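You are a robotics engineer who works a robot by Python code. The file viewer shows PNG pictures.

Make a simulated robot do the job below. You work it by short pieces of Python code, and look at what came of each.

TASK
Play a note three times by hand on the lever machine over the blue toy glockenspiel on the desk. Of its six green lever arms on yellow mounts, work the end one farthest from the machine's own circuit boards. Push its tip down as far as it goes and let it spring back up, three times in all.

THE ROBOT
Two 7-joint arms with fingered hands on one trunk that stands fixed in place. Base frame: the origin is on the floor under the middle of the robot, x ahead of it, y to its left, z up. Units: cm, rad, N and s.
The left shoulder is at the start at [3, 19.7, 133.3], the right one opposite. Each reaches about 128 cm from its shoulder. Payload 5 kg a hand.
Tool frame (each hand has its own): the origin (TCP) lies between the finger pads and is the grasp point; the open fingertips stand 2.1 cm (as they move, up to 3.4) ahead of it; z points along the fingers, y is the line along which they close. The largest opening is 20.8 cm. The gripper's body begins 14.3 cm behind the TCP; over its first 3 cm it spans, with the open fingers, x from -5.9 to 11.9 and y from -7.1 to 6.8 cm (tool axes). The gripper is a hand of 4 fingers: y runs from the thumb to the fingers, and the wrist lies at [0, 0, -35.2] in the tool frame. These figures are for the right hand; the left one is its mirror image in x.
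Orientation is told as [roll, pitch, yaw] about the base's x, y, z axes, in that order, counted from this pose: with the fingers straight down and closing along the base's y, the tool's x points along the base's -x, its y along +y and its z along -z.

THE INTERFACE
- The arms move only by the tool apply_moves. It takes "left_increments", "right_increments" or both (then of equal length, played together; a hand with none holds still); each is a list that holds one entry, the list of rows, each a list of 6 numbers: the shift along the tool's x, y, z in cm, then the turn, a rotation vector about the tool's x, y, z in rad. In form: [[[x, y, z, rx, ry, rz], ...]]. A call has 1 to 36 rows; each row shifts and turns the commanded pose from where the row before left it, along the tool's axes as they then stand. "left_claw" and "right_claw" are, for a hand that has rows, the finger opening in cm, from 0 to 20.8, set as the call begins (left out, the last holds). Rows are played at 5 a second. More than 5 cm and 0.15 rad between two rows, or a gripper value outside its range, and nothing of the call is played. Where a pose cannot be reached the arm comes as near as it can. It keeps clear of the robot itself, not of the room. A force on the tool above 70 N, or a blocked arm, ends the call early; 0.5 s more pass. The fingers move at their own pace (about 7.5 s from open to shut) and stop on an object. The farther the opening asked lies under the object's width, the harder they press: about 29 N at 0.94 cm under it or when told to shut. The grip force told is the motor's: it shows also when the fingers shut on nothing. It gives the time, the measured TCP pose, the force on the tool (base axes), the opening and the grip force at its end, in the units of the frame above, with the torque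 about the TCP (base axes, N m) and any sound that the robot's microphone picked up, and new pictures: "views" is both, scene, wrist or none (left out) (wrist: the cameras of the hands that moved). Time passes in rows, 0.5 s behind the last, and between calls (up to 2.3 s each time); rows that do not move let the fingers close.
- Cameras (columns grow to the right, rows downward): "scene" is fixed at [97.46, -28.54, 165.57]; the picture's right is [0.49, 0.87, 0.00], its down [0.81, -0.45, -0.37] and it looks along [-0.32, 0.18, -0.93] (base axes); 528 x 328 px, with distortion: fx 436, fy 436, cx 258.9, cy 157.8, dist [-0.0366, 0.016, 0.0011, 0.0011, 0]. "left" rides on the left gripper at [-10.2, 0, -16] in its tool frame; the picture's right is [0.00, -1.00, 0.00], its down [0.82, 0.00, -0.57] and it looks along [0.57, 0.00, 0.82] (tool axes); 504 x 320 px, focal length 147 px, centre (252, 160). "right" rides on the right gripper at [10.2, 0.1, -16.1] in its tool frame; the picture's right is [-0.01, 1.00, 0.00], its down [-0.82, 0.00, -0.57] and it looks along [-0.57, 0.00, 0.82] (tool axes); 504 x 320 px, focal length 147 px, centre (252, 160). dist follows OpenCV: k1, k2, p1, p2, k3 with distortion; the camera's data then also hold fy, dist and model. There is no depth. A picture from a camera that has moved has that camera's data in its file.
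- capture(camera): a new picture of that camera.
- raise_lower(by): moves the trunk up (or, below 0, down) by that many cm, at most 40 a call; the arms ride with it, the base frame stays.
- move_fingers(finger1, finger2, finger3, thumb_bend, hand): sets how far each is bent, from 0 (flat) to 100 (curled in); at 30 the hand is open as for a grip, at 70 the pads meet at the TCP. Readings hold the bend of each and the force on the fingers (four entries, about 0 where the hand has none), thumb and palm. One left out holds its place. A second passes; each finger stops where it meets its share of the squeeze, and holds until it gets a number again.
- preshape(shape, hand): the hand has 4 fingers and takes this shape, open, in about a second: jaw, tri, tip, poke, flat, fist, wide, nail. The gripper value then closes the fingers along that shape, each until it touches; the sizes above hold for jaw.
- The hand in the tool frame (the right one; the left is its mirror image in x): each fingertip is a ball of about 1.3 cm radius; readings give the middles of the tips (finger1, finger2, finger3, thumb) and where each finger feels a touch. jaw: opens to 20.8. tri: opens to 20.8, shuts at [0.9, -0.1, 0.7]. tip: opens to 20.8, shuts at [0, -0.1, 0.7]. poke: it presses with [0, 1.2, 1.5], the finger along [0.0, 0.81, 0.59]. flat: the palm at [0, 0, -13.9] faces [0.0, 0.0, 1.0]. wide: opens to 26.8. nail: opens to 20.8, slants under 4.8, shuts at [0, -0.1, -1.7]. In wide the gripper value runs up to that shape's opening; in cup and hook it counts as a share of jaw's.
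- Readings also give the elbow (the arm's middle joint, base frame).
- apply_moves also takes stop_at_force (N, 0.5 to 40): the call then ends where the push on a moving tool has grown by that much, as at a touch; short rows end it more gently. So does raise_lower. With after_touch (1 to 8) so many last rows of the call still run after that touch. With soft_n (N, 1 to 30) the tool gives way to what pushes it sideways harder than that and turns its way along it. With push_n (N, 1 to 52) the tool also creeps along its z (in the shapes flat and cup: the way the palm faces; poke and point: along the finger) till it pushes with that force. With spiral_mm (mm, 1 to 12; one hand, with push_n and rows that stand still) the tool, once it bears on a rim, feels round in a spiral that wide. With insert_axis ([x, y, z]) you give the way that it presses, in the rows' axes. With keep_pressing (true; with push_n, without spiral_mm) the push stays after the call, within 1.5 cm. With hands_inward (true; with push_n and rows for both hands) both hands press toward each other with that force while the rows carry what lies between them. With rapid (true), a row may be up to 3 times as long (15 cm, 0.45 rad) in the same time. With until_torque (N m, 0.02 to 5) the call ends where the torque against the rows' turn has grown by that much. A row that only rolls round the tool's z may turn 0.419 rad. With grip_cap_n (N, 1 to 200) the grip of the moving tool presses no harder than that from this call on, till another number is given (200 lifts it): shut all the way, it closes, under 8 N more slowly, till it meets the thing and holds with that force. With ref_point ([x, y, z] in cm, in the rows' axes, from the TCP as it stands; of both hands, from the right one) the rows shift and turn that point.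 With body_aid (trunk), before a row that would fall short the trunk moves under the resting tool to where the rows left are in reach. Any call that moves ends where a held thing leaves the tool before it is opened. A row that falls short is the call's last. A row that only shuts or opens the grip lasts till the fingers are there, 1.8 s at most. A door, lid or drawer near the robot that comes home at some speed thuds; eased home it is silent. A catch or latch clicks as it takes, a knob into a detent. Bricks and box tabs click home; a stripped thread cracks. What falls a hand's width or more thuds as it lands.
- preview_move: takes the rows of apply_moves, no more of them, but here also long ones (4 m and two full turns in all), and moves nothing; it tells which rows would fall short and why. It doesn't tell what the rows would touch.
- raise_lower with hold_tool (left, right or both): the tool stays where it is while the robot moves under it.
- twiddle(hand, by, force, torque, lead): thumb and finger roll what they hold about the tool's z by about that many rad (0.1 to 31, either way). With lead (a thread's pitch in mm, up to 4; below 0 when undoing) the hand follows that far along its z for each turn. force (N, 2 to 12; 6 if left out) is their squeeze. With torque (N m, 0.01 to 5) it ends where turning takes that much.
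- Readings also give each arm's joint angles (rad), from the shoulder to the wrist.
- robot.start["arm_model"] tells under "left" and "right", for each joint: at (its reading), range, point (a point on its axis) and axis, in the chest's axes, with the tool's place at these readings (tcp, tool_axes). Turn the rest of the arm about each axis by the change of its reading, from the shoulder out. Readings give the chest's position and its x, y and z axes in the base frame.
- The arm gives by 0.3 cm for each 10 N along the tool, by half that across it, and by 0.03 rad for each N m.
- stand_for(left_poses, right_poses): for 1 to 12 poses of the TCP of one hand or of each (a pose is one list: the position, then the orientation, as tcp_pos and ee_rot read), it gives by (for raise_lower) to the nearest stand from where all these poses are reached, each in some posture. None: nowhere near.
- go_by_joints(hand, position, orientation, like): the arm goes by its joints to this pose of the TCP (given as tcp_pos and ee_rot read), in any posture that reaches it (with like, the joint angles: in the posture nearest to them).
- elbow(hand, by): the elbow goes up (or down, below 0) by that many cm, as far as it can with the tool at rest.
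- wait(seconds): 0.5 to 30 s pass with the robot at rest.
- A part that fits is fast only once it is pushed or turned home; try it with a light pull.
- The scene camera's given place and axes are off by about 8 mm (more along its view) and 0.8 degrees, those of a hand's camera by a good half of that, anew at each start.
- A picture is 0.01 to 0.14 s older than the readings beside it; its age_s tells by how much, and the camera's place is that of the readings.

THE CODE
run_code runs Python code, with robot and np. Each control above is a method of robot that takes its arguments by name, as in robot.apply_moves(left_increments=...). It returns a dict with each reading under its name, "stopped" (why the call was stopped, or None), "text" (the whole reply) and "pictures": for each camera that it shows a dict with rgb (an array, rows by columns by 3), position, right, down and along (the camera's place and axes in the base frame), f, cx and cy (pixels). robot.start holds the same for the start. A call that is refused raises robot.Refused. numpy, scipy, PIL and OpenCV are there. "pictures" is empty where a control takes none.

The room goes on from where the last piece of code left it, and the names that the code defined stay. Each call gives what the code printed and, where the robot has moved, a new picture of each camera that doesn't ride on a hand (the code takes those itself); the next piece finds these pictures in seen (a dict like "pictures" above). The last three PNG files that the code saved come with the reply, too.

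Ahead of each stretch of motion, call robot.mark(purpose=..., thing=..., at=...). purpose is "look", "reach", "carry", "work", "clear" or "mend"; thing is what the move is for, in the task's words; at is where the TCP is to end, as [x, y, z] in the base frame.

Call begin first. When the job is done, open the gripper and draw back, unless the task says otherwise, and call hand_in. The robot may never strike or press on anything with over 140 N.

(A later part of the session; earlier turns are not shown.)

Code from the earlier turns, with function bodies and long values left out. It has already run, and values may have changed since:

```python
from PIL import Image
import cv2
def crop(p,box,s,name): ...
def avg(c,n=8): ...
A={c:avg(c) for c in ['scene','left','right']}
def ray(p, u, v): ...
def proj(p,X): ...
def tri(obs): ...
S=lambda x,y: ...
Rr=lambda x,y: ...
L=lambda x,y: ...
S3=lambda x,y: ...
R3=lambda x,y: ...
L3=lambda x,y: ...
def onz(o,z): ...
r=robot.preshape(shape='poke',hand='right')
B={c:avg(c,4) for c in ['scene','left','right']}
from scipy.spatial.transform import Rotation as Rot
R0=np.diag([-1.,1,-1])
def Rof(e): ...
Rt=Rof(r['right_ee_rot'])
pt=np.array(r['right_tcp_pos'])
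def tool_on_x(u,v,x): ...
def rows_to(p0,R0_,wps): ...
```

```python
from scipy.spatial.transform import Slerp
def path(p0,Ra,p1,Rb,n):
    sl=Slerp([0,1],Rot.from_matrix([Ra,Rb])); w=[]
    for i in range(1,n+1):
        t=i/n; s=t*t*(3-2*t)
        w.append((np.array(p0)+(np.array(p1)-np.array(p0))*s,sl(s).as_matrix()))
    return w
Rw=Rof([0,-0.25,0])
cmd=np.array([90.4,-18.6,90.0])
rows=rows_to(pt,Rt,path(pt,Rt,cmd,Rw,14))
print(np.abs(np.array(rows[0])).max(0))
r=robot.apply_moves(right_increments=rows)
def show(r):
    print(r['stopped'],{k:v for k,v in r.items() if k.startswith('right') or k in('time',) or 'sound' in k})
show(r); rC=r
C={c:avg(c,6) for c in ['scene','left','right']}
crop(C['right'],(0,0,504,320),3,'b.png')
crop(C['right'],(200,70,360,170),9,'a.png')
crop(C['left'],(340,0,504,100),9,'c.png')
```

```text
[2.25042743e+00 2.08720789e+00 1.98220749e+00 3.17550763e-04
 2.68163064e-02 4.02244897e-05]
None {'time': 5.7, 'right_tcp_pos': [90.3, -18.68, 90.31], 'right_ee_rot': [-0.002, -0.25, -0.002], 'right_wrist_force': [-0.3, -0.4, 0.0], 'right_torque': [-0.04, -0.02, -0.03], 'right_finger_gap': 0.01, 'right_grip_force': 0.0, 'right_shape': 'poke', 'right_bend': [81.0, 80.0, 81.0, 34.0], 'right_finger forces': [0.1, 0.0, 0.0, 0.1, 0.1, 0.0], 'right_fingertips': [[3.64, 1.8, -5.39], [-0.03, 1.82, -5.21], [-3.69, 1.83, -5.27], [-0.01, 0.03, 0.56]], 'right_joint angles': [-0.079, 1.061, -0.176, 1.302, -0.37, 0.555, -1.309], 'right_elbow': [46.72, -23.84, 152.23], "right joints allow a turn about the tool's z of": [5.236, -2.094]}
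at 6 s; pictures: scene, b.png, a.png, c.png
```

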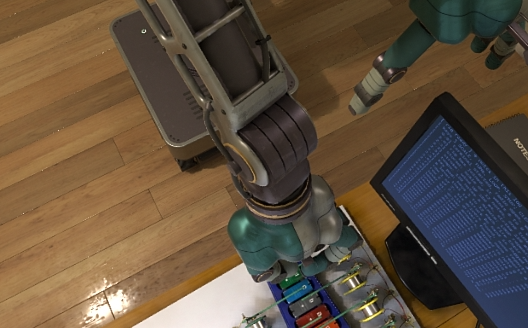

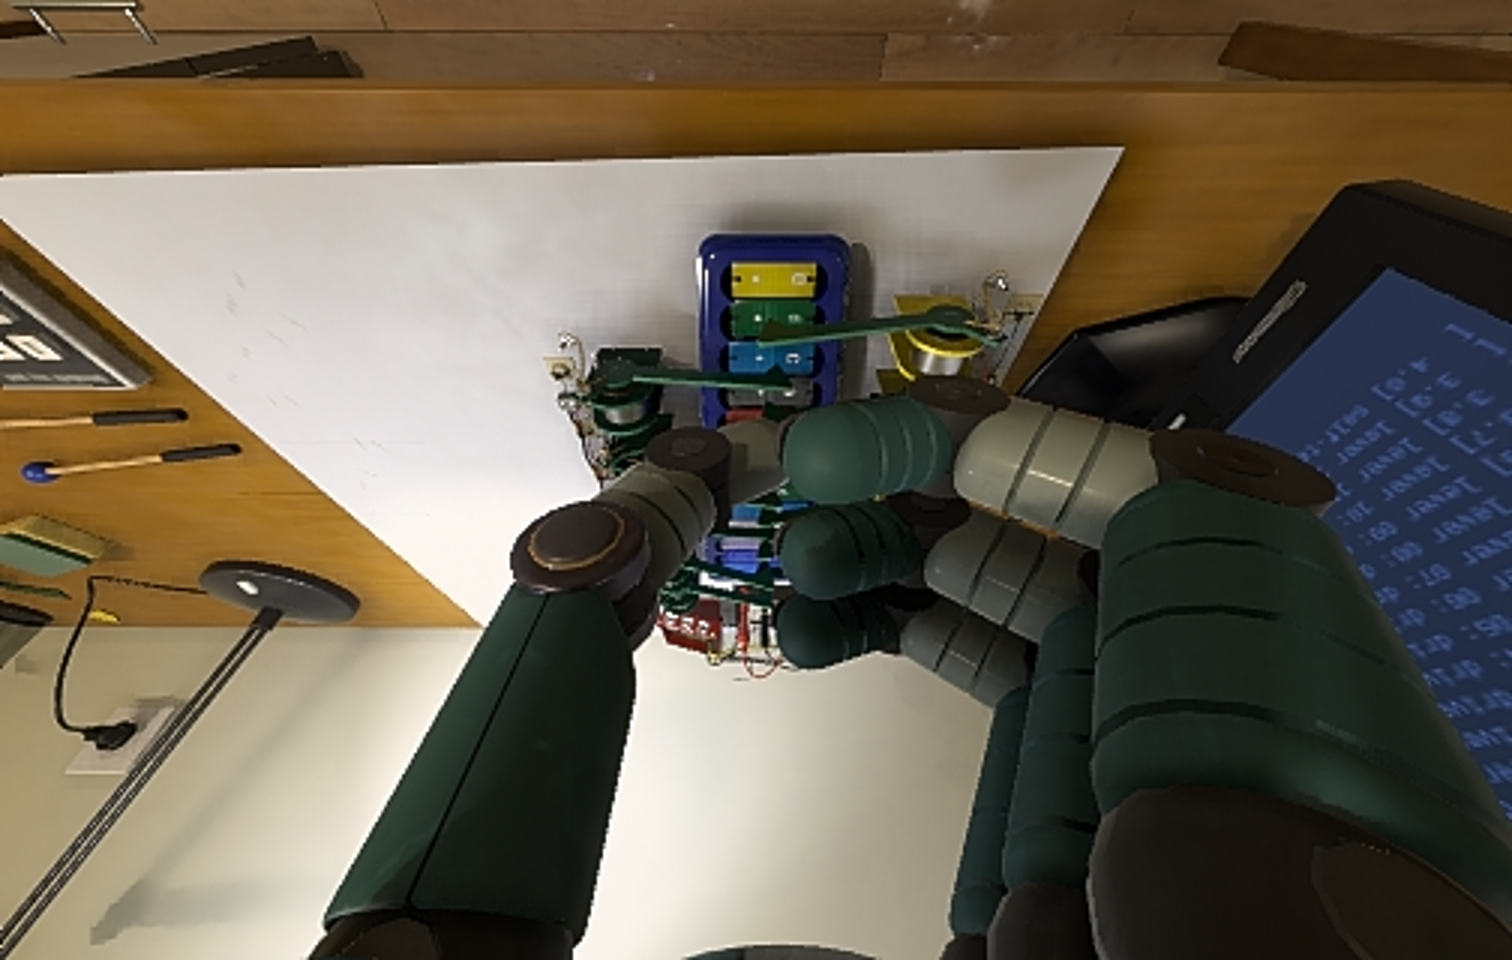

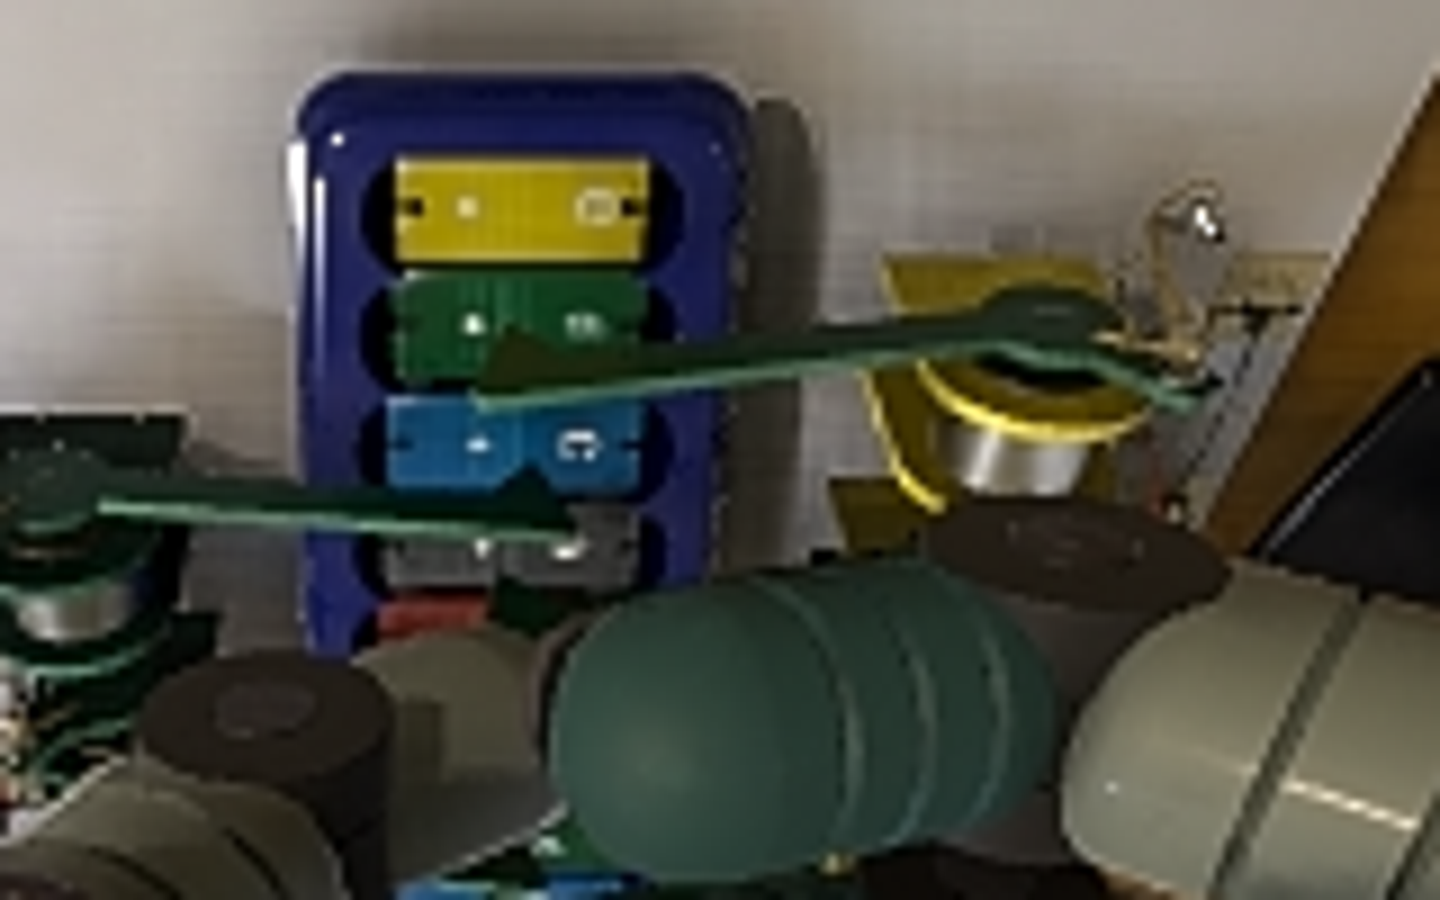

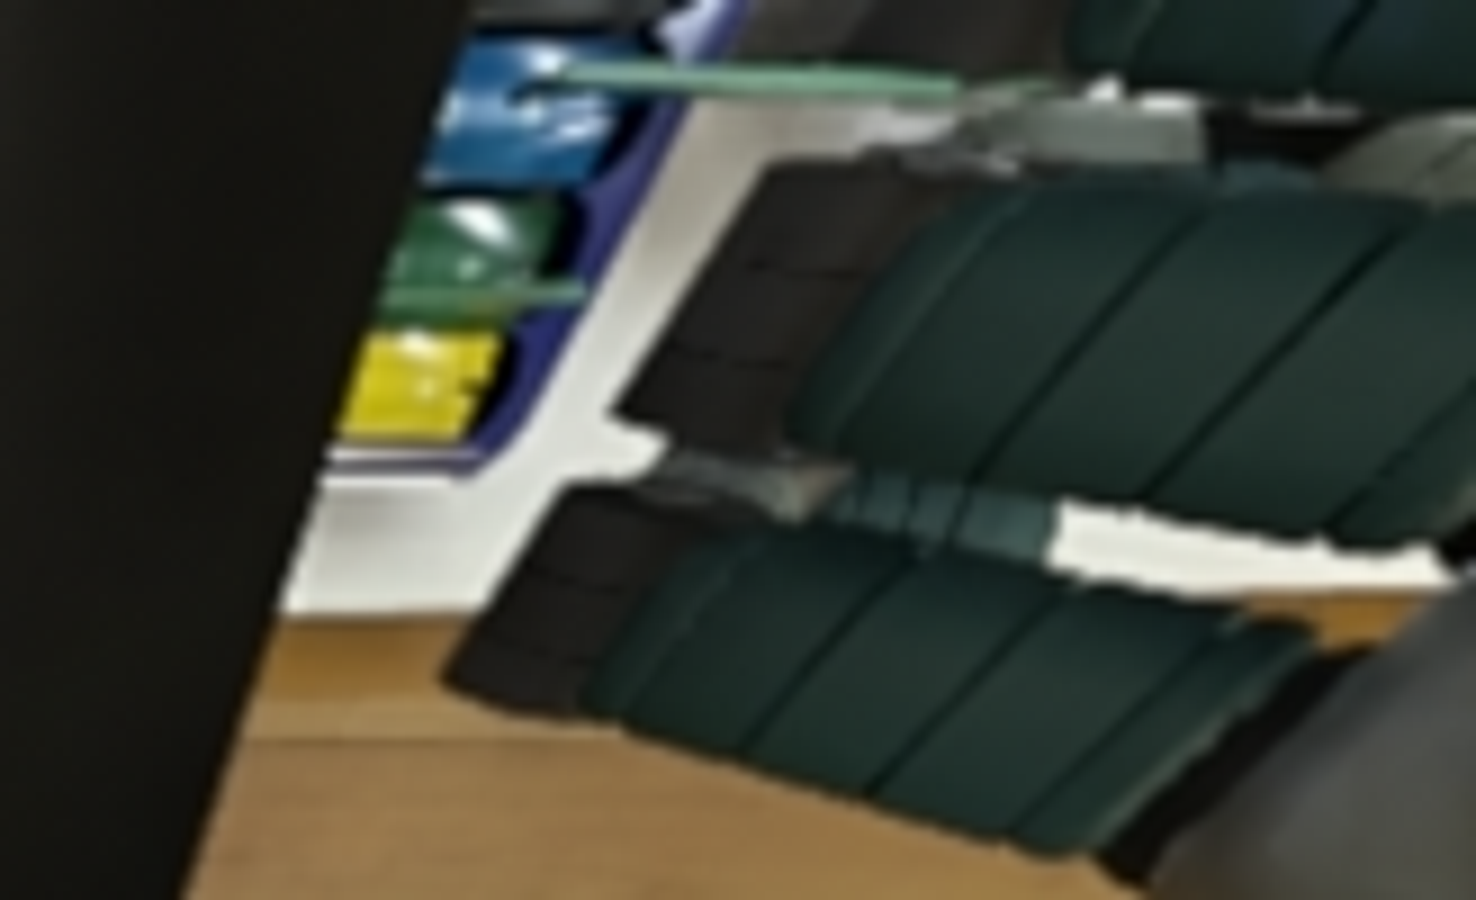

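```python
def sil(p,c,rad=1.3,n=60):
    d=c-p['position'];D=np.linalg.norm(d);d/=D
    a=np.cross(d,[0.3,0.5,0.8]);a/=np.linalg.norm(a);b=np.cross(d,a)
    cc=c-d*rad*rad/D; rr=rad*np.sqrt(1-rad*rad/D/D)
    return np.array([proj(p,cc+rr*(a*np.cos(t)+b*np.sin(t))) for t in np.linspace(0,2*np.pi,n)])
def tips(r,h):
    R=Rof(r[h+'_ee_rot']);return [np.array(r[h+'_tcp_pos'])+R@np.array(t) for t in r[h+'_fingertips']]
def over(p,cs,box,s,name,pts=[]):
    im=Image.fromarray(p['rgb']).crop(box); im=np.array(im.resize((im.width*s,im.height*s),Image.BICUBIC))
    im=(255*(im/255.)**0.7).astype(np.uint8)
    for c in cs:
        for q in (sil(p,c)-box[:2])*s: cv2.circle(im,(int(q[0]),int(q[1])),1,(255,0,0),-1)
    for c in pts:
        q=(proj(p,c)-box[:2])*s; cv2.circle(im,(int(q[0]),int(q[1])),3,(255,0,255),-1)
    Image.fromarray(im).save(name)
over(A['right'],tips(robot.start,'right'),(120,100,400,200),6,'a.png')
over(C['right'],tips(rC,'right'),(200,110,340,235),9,'b.png')
over(A['left'],tips(robot.start,'left'),(110,100,390,200),6,'c.png')
```

```text
at 6 s; pictures: a.png, b.png, c.png
```

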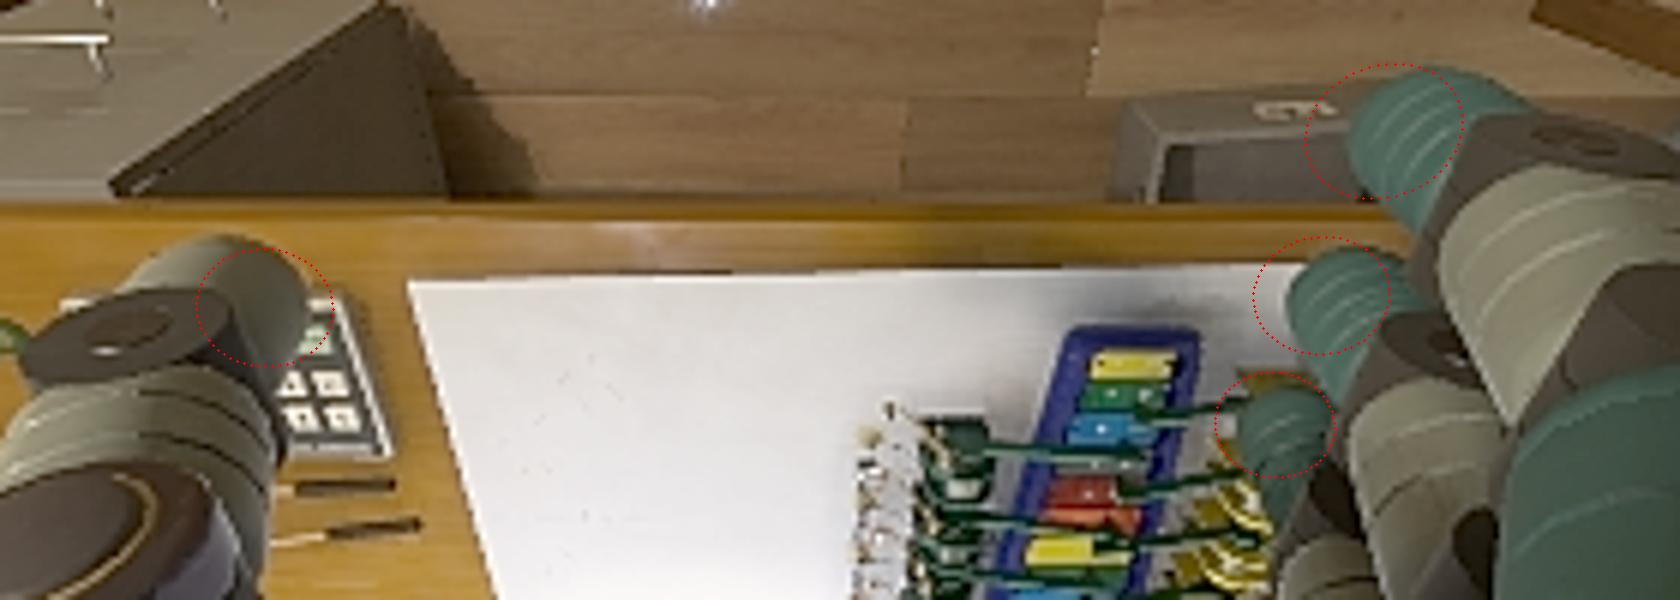

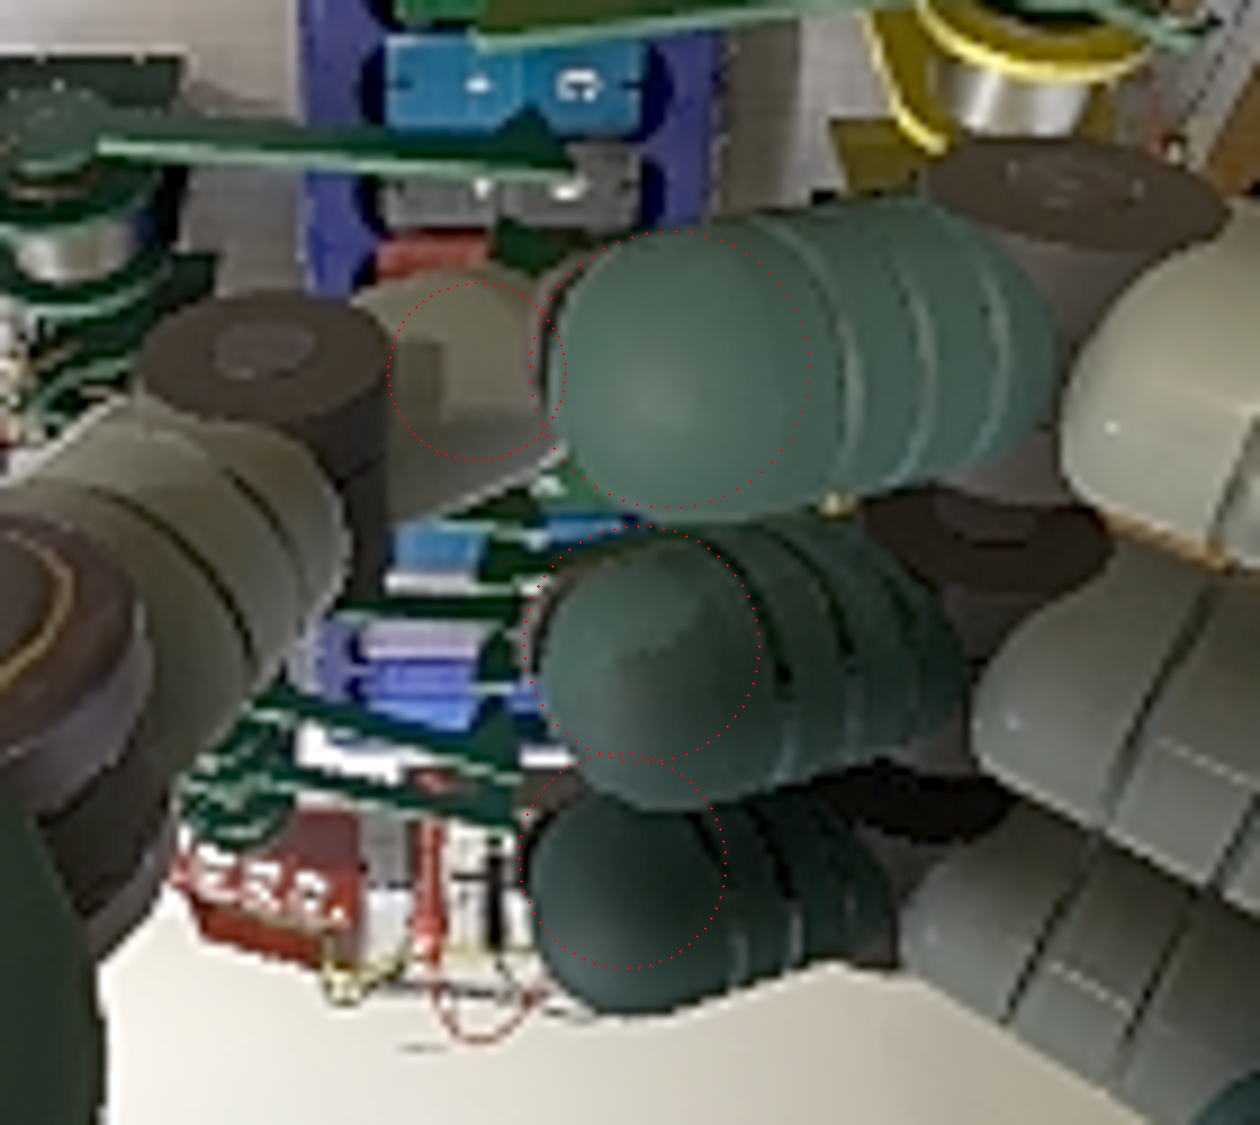

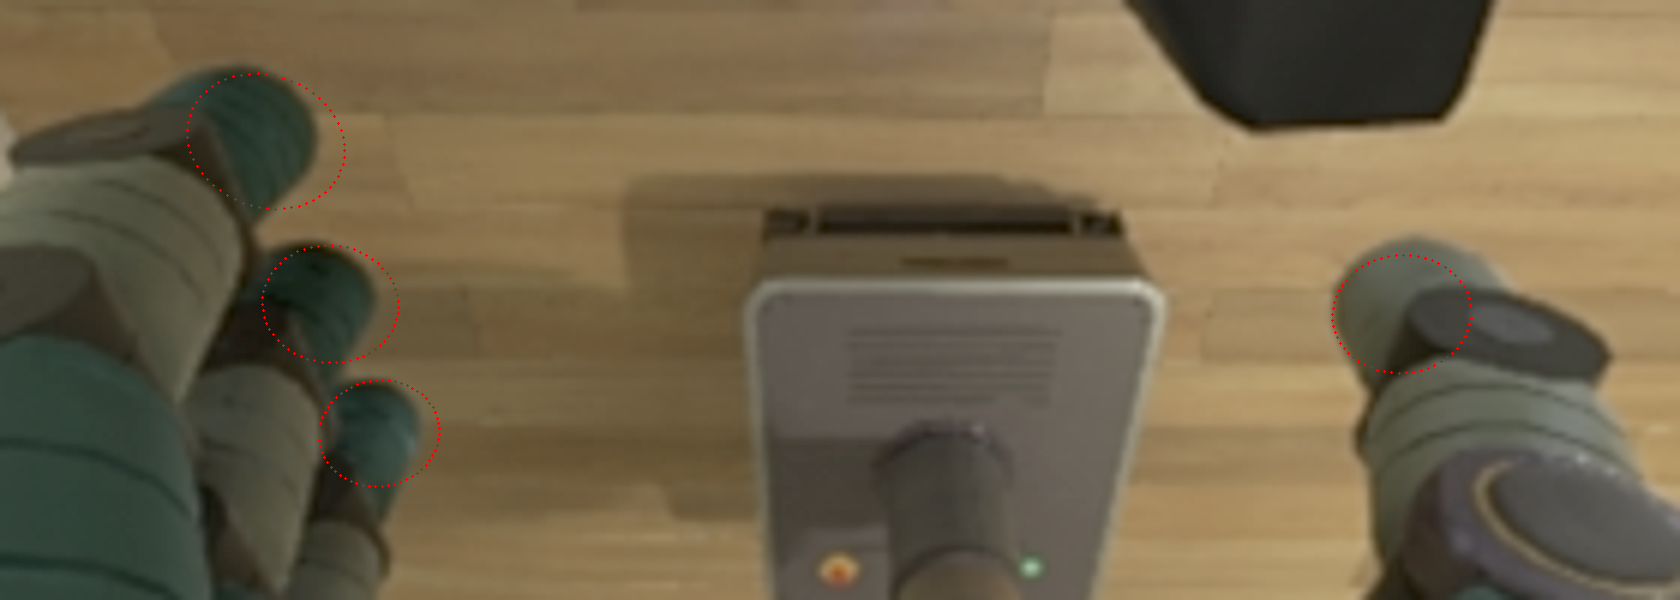

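```python
over(A['scene'],tips(robot.start,'left'),(330,0,528,130),8,'a.png')
over(A['scene'],tips(robot.start,'right'),(0,80,220,240),7,'b.png')
over(C['scene'],tips(rC,'right'),(220,200,400,328),8,'c.png')
```

```text
at 6 s; pictures: a.png, b.png, c.png
```

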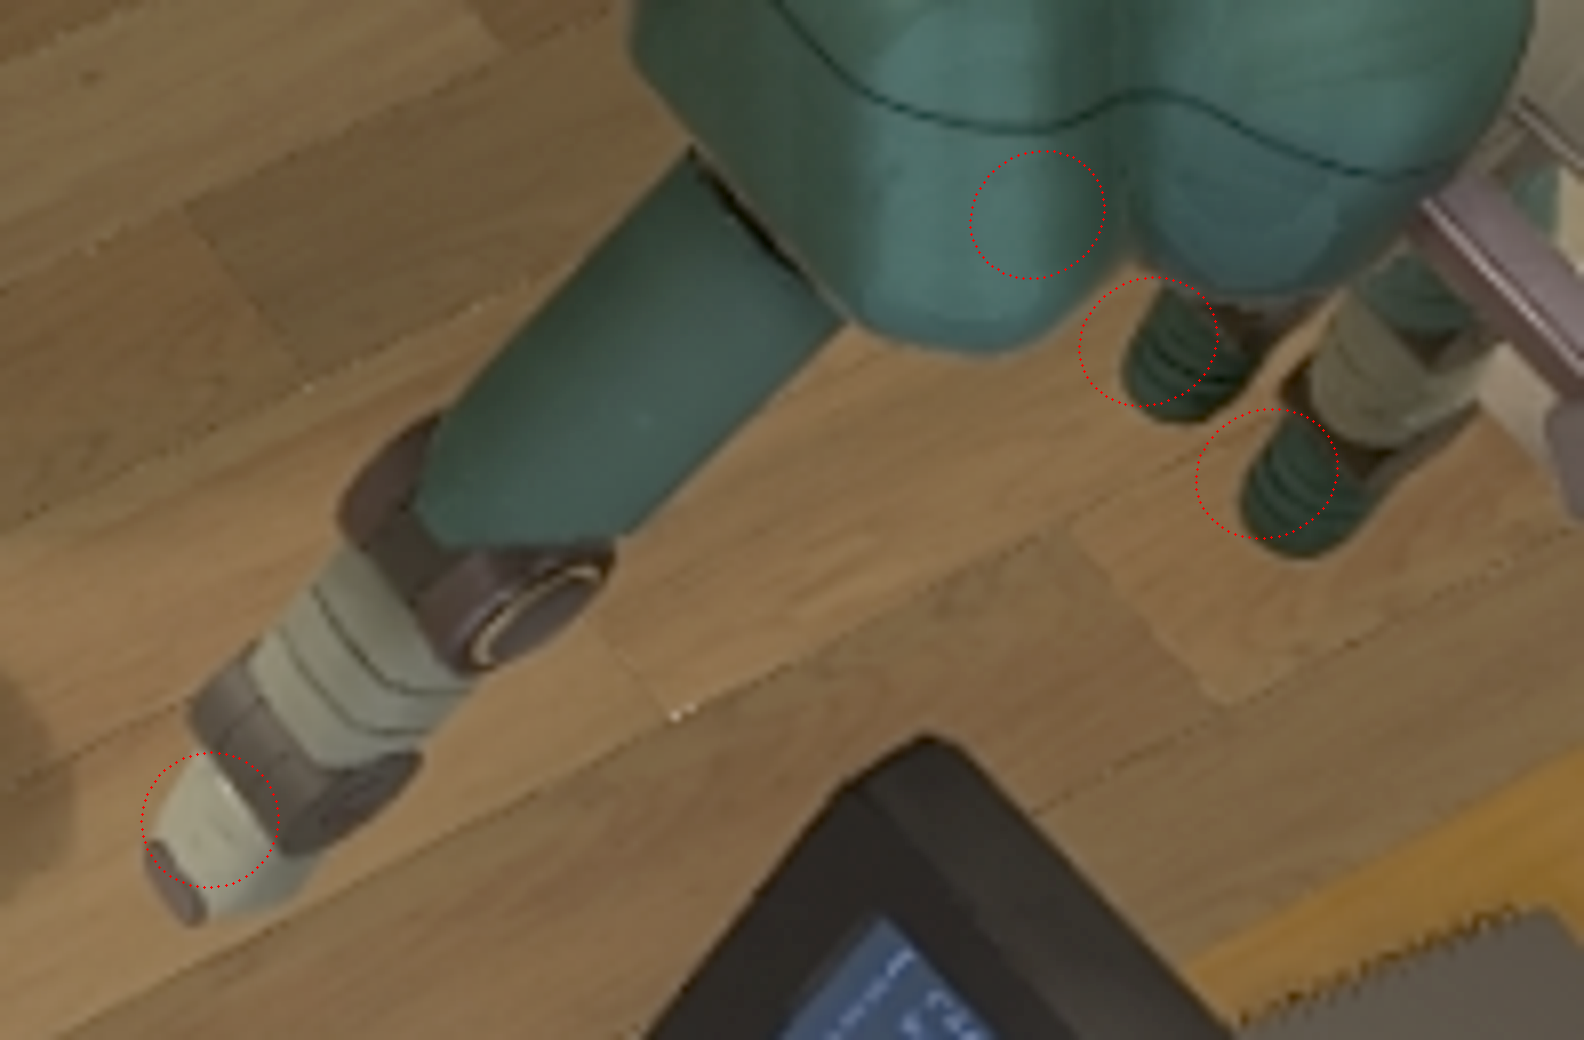

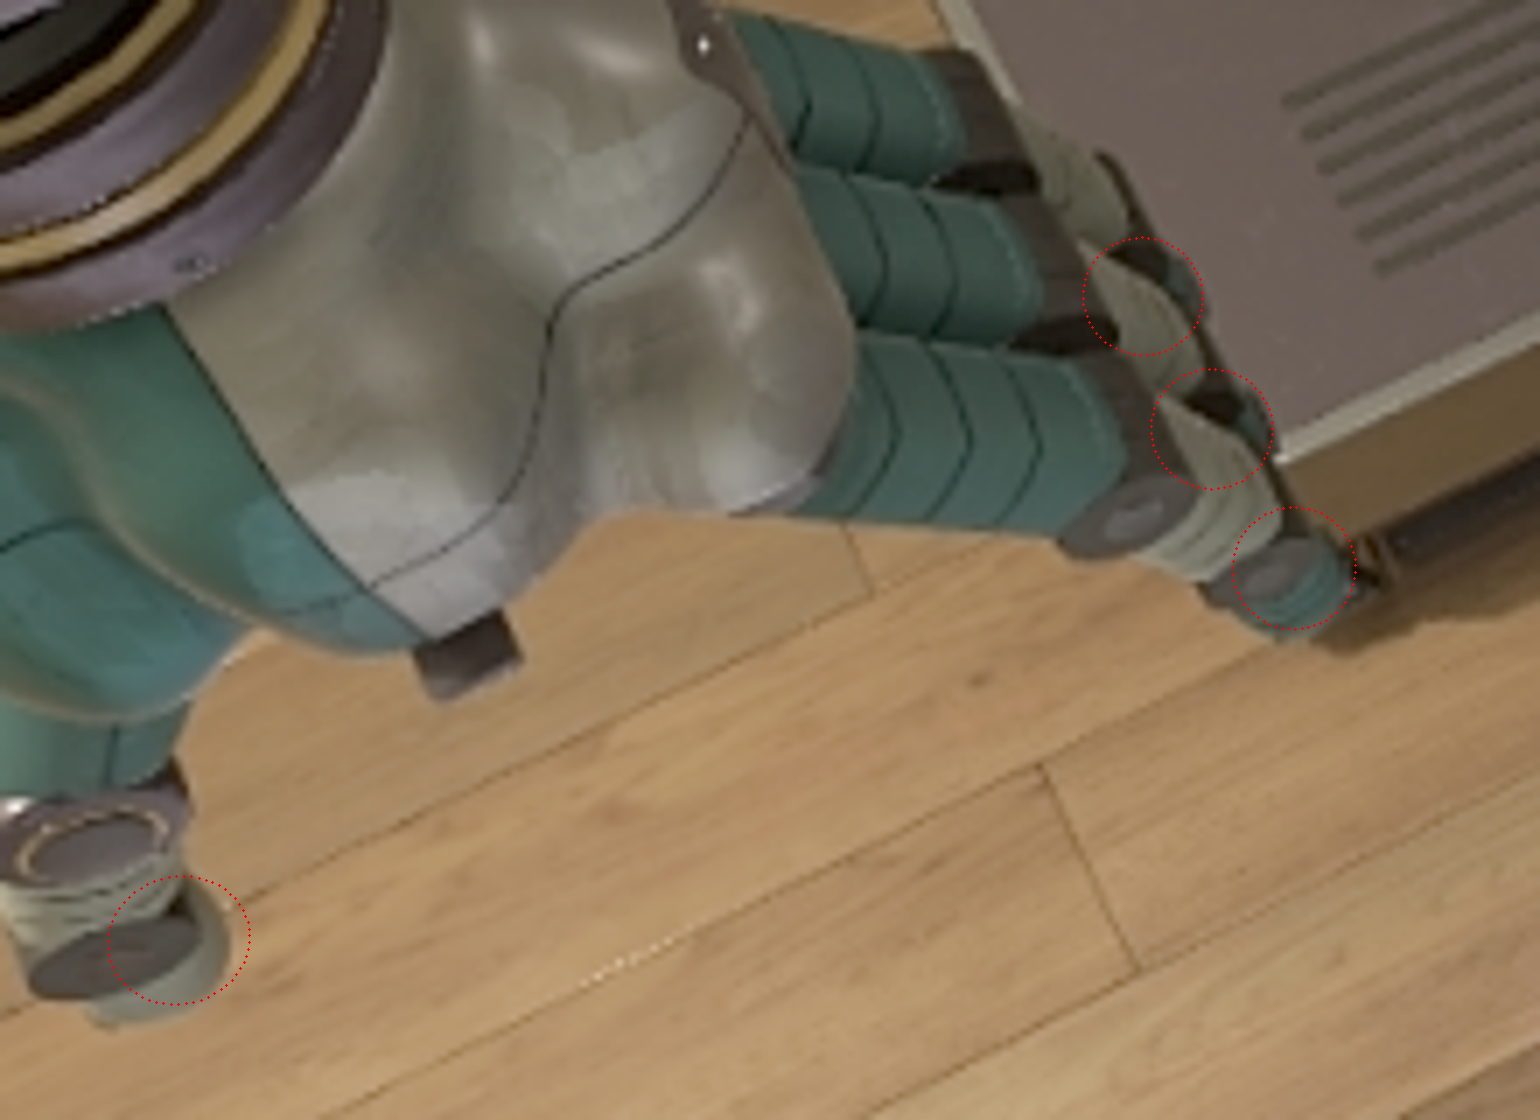

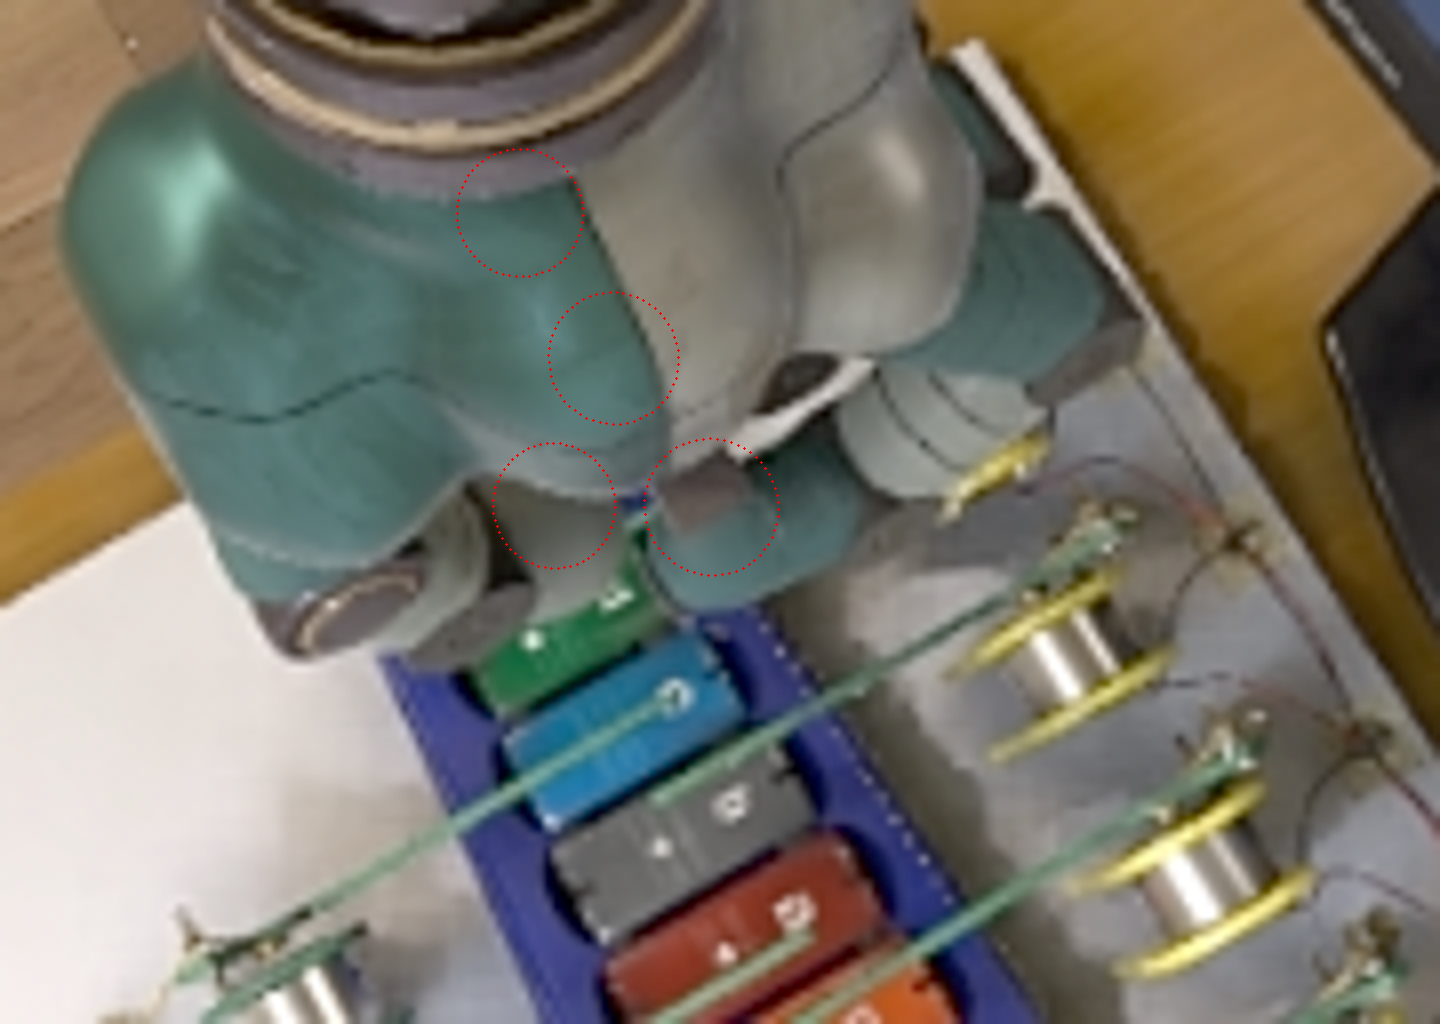

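```python
from scipy.optimize import least_squares
def mk(p,cam,ox,oy,s): return lambda x,y:(p,cam,ox+x/s,oy+y/s)
s9=mk(A['scene'],0,240,220,9); ra=mk(A['right'],2,250,135,9); la=mk(A['left'],1,360,0,10); rc=mk(C['right'],2,200,70,9)
s3=mk(A['scene'],0,0,0,3); ra3=mk(A['right'],2,0,0,3); rb3=mk(B['right'],2,0,0,3); rc3=mk(C['right'],2,0,0,3); la3=mk(A['left'],1,0,0,3)
P={
'tip':[s9(405,475),la(450,327),rc(472,404),ra(535,320)],
'gtip':[s9(572,607),rc(578,540),ra(552,370),la(400,85)],
'y1':[s9(283,432),rc(397,160),ra(472,213),la(310,490)],
'y2':[s9(330,515),rc(394,262),ra(465,250),la(360,372)],
'y3':[s9(470,330),rc(648,160),ra(594,213)],
'pin1':[s9(318,465),rc(412,207)],
'pin2':[s9(482,375),rc(630,207)],
'Ly':[s9(456,388),rc(597,207)],
'Lg':[s9(509,490),rc(585,323),ra(550,278)],
'Lb':[s9(580,602),rc(579,444)],
'b1':[s9(388,650),rc(388,397),ra(440,308),la(447,205)],
'corner':[s3(1028,615),rc3(1125,147)],
'ball':[rb3(436,577),rc3(38,472)],
'stick':[ra3(571,562),rc3(241,449)],
'stick2':[ra3(558,542),rc3(188,414)],
'farcorner':[ra3(639,709),rc3(480,628)],
}
tR=tips(robot.start,'right');tL=tips(robot.start,'left');tC=tips(rC,'right')
r6=mk(A['right'],2,120,100,6); r9=mk(C['right'],2,200,110,9); l6=mk(A['left'],1,110,100,6)
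sa=mk(A['scene'],0,330,0,8); sb=mk(A['scene'],0,0,80,7); sc=mk(C['scene'],0,220,200,8)
SIL=[(tR[3],1,r6,[(270,248),(300,282),(308,315),(297,350)]),
(tR[0],0,r6,[(1350,140),(1362,102),(1395,75),(1362,178)]),
(tR[1],0,r6,[(1287,300),(1300,268),(1330,250),(1297,335)]),
(tR[2],0,r6,[(1237,432),(1250,402),(1285,387),(1245,465)]),
(tC[0],0,r9,[(550,385),(580,290),(640,240),(580,470),(690,520)]),
(tC[1],0,r9,[(536,690),(565,610),(570,770),(660,810)]),
(tC[2],0,r9,[(528,900),(555,828),(560,985),(635,1015)]),
(tC[3],1,r9,[(480,268),(540,460)]),
(tL[0],0,l6,[(290,85),(316,135),(300,180)]),
(tL[1],0,l6,[(315,240),(358,258),(375,300),(362,335)]),
(tL[2],0,l6,[(370,380),(405,393),(419,428),(408,462)]),
(tL[3],1,l6,[(1365,252),(1335,295),(1335,335)]),
(tL[0],0,sa,[(1240,500),(1255,540),(1305,559),(1350,540)]),
(tL[1],0,sa,[(1122,368),(1138,405),(1185,424),(1230,403)]),
(tR[2],0,sb,[(1290,638),(1335,615),(1352,575)]),
(tR[3],1,sb,[(230,950),(215,992),(215,902)]),
(tC[2],0,sc,[(645,550),(670,597),(715,612)]),
(tC[3],1,sc,[(622,545),(595,592)]),
]
def corr(p,e):
    Rc=np.array([p['right'],p['down'],p['along']]).T
    q=dict(p); q['position']=p['position']+Rc@e[:3]
    Rn=Rc@Rot.from_rotvec(e[3:]).as_matrix(); q['right'],q['down'],q['along']=Rn.T
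    return q
def bundle():
    names=list(P)
    x0=np.concatenate([np.zeros(18),[1.2,1.35]]+[tri([(o[0],o[2],o[3]) for o in P[n]])[0] for n in names]+[np.zeros(3*len(SIL))])
    def res(x):
        E=x[:18].reshape(3,6); rad=x[18:20]; X=x[20:20+3*len(names)].reshape(-1,3); T=x[20+3*len(names):].reshape(-1,3); out=[]
        out+=list(E[0]/[.6,.6,1.0,.01,.01,.01])+list(E[1]/[.35,.35,.55,.006,.006,.006])+list(E[2]/[.35,.35,.55,.006,.006,.006])
        out+=list((rad-1.3)/.15)+list(T.ravel()/0.08)
        for n,Xi in zip(names,X):
            for p,c,u,v in P[n]: out+=list((proj(corr(p,E[c]),Xi)-[u,v])/0.5)
        for (cen,k,f,pp),t in zip(SIL,T):
            for a in pp:
                p,c,u,v=f(*a); o,d=ray(corr(p,E[c]),u,v); w=cen+t-o
                out.append((np.linalg.norm(w-d*(w@d))-rad[k])/0.08)
        return np.array(out)
    s=least_squares(res,x0,loss='soft_l1',f_scale=2)
    cov=np.linalg.inv(s.jac.T@s.jac); sd=np.sqrt(np.diag(cov))
    print('rms',np.sqrt(np.mean(s.fun**2)),np.abs(s.fun).max()); print(s.x[:18].reshape(3,6).round(3),s.x[18:20])
    W={}
    for i,n in enumerate(names): W[n]=s.x[20+3*i:23+3*i]; print(n,W[n].round(2),sd[20+3*i:23+3*i].round(2))
    return s.x[:18].reshape(3,6),W
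P['pivot_top']=[s9(880,215),rc(1050,350)]
E,W=bundle()
print('thumb',tC[3])
pc=corr(C['right'],E[2])
def onx(p,u,v,x):
    o,d=ray(p,u,v);return (o+d*(x-o[0])/d[0]).round(2)
for a in [(472,404),(560,395),(640,385),(800,362),(985,343),(512,325),(1050,312)]:
    print(a,onx(pc,200+a[0]/9,70+a[1]/9,W['tip'][0]))
ps=corr(A['scene'],E[0])
for a in [(405,475),(520,412),(640,350),(800,268)]: print(onz((ps,240+a[0]/9,220+a[1]/9),W['tip'][2]))
```

```text
rms 0.7895980072852773 6.417943805697291
[[ 0.169 -0.114  1.069  0.004 -0.003 -0.009]
 [ 0.272  0.057  0.569 -0.    -0.005 -0.005]
 [-0.1   -0.356  1.141 -0.011  0.004 -0.006]] [1.23723347 1.44795168]
tip [ 90.25 -18.76  81.82] [0.1  0.08 0.18]
gtip [ 94.14 -16.69  80.39] [0.11 0.1  0.2 ]
y1 [ 87.81 -20.21  77.83] [0.1  0.09 0.22]
y2 [ 89.85 -20.26  77.75] [0.11 0.09 0.22]
y3 [ 87.87 -15.55  77.72] [0.11 0.1  0.27]
pin1 [ 88.78 -19.89  77.62] [0.12 0.09 0.29]
pin2 [ 88.82 -15.78  77.51] [0.12 0.1  0.29]
Ly [ 88.79 -16.42  77.57] [0.12 0.1  0.29]
Lg [ 91.21 -16.48  77.52] [0.12 0.1  0.26]
Lb [ 93.98 -16.4   77.63] [0.13 0.1  0.26]
b1 [ 92.81 -20.56  77.71] [0.11 0.09 0.21]
corner [83.25 -0.13 74.94] [0.11 0.19 0.34]
ball [108.4  -86.46  75.06] [0.3  0.44 0.39]
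stick [106.19 -66.05  74.15] [0.3  0.38 0.36]
stick2 [102.09 -66.97  74.06] [0.26 0.36 0.34]
farcorner [144.25 -61.4   76.05] [0.94 0.54 0.56]
pivot_top [90.58 -7.26 79.51] [0.33 0.21 0.56]
thumb [ 90.44830737 -18.65141662  89.76982603]
(472, 404) [ 90.25 -18.76  81.88]
(560, 395) [ 90.25 -17.19  81.59]
(640, 385) [ 90.25 -15.75  81.27]
(800, 362) [ 90.25 -12.76  80.5 ]
(985, 343) [90.25 -9.21 79.84]
(512, 325) [ 90.25 -18.    79.24]
(1050, 312) [90.25 -7.69 78.72]
[ 90.22 -18.82  81.82]
[ 90.26 -16.09  81.82]
[ 90.37 -13.25  81.82]
[90.54 -9.42 81.82]
at 6 s; pictures: none, as the robot has not moved
```

```python
def cur(r): return np.array(r['right_tcp_pos'])
hover=np.array([90.11,-18.15,84.8])
robot.mark(purpose="reach",thing="tip of the end green lever arm on a yellow mount, farthest from the circuit boards",at=hover.tolist())
r=robot.apply_moves(right_increments=rows_to(cur(r),Rw,path(cur(r),Rw,hover,Rw,6)))
show(r); rD=r
D={c:avg(c,6) for c in ['scene','left','right']}
print(tips(r,'right'))
over(corr(D['right'],E[2]),tips(r,'right')[3:],(200,90,360,190),9,'a.png',[W['tip'],W['y1'],W['y3']])
over(corr(D['scene'],E[0]),tips(r,'right')[2:],(220,200,400,328),8,'b.png',[W['tip']])
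crop(D['left'],(340,0,504,100),8,'c.png')
```

```text
None {'time': 7.4, 'right_tcp_pos': [90.19, -18.3, 84.75], 'right_ee_rot': [-0.001, -0.249, -0.003], 'right_wrist_force': [-0.3, 0.0, 0.4], 'right_torque': [-0.03, -0.01, 0.06], 'right_finger_gap': 0.01, 'right_grip_force': 0.2, 'right_shape': 'poke', 'right_bend': [81.0, 80.0, 81.0, 34.0], 'right_finger forces': [0.0, 0.0, 0.0, 0.0, 0.0, 0.1], 'right_fingertips': [[3.64, 1.8, -5.39], [-0.03, 1.82, -5.21], [-3.69, 1.83, -5.27], [-0.01, 0.03, 0.56]], 'right_joint angles': [-0.063, 1.143, -0.182, 1.272, -0.379, 0.501, -1.293], 'right_elbow': [48.16, -23.01, 148.89], "right joints allow a turn about the tool's z of": [5.236, -2.094]}
[array([ 85.33985802, -16.48005231,  89.07499863]), array([ 88.94107925, -16.47103592,  89.80494682]), array([ 92.4734331 , -16.47157298,  90.76503848]), array([ 90.33779013, -18.27100325,  84.20970631])]
at 7 s; pictures: scene, a.png, b.png, c.png
```

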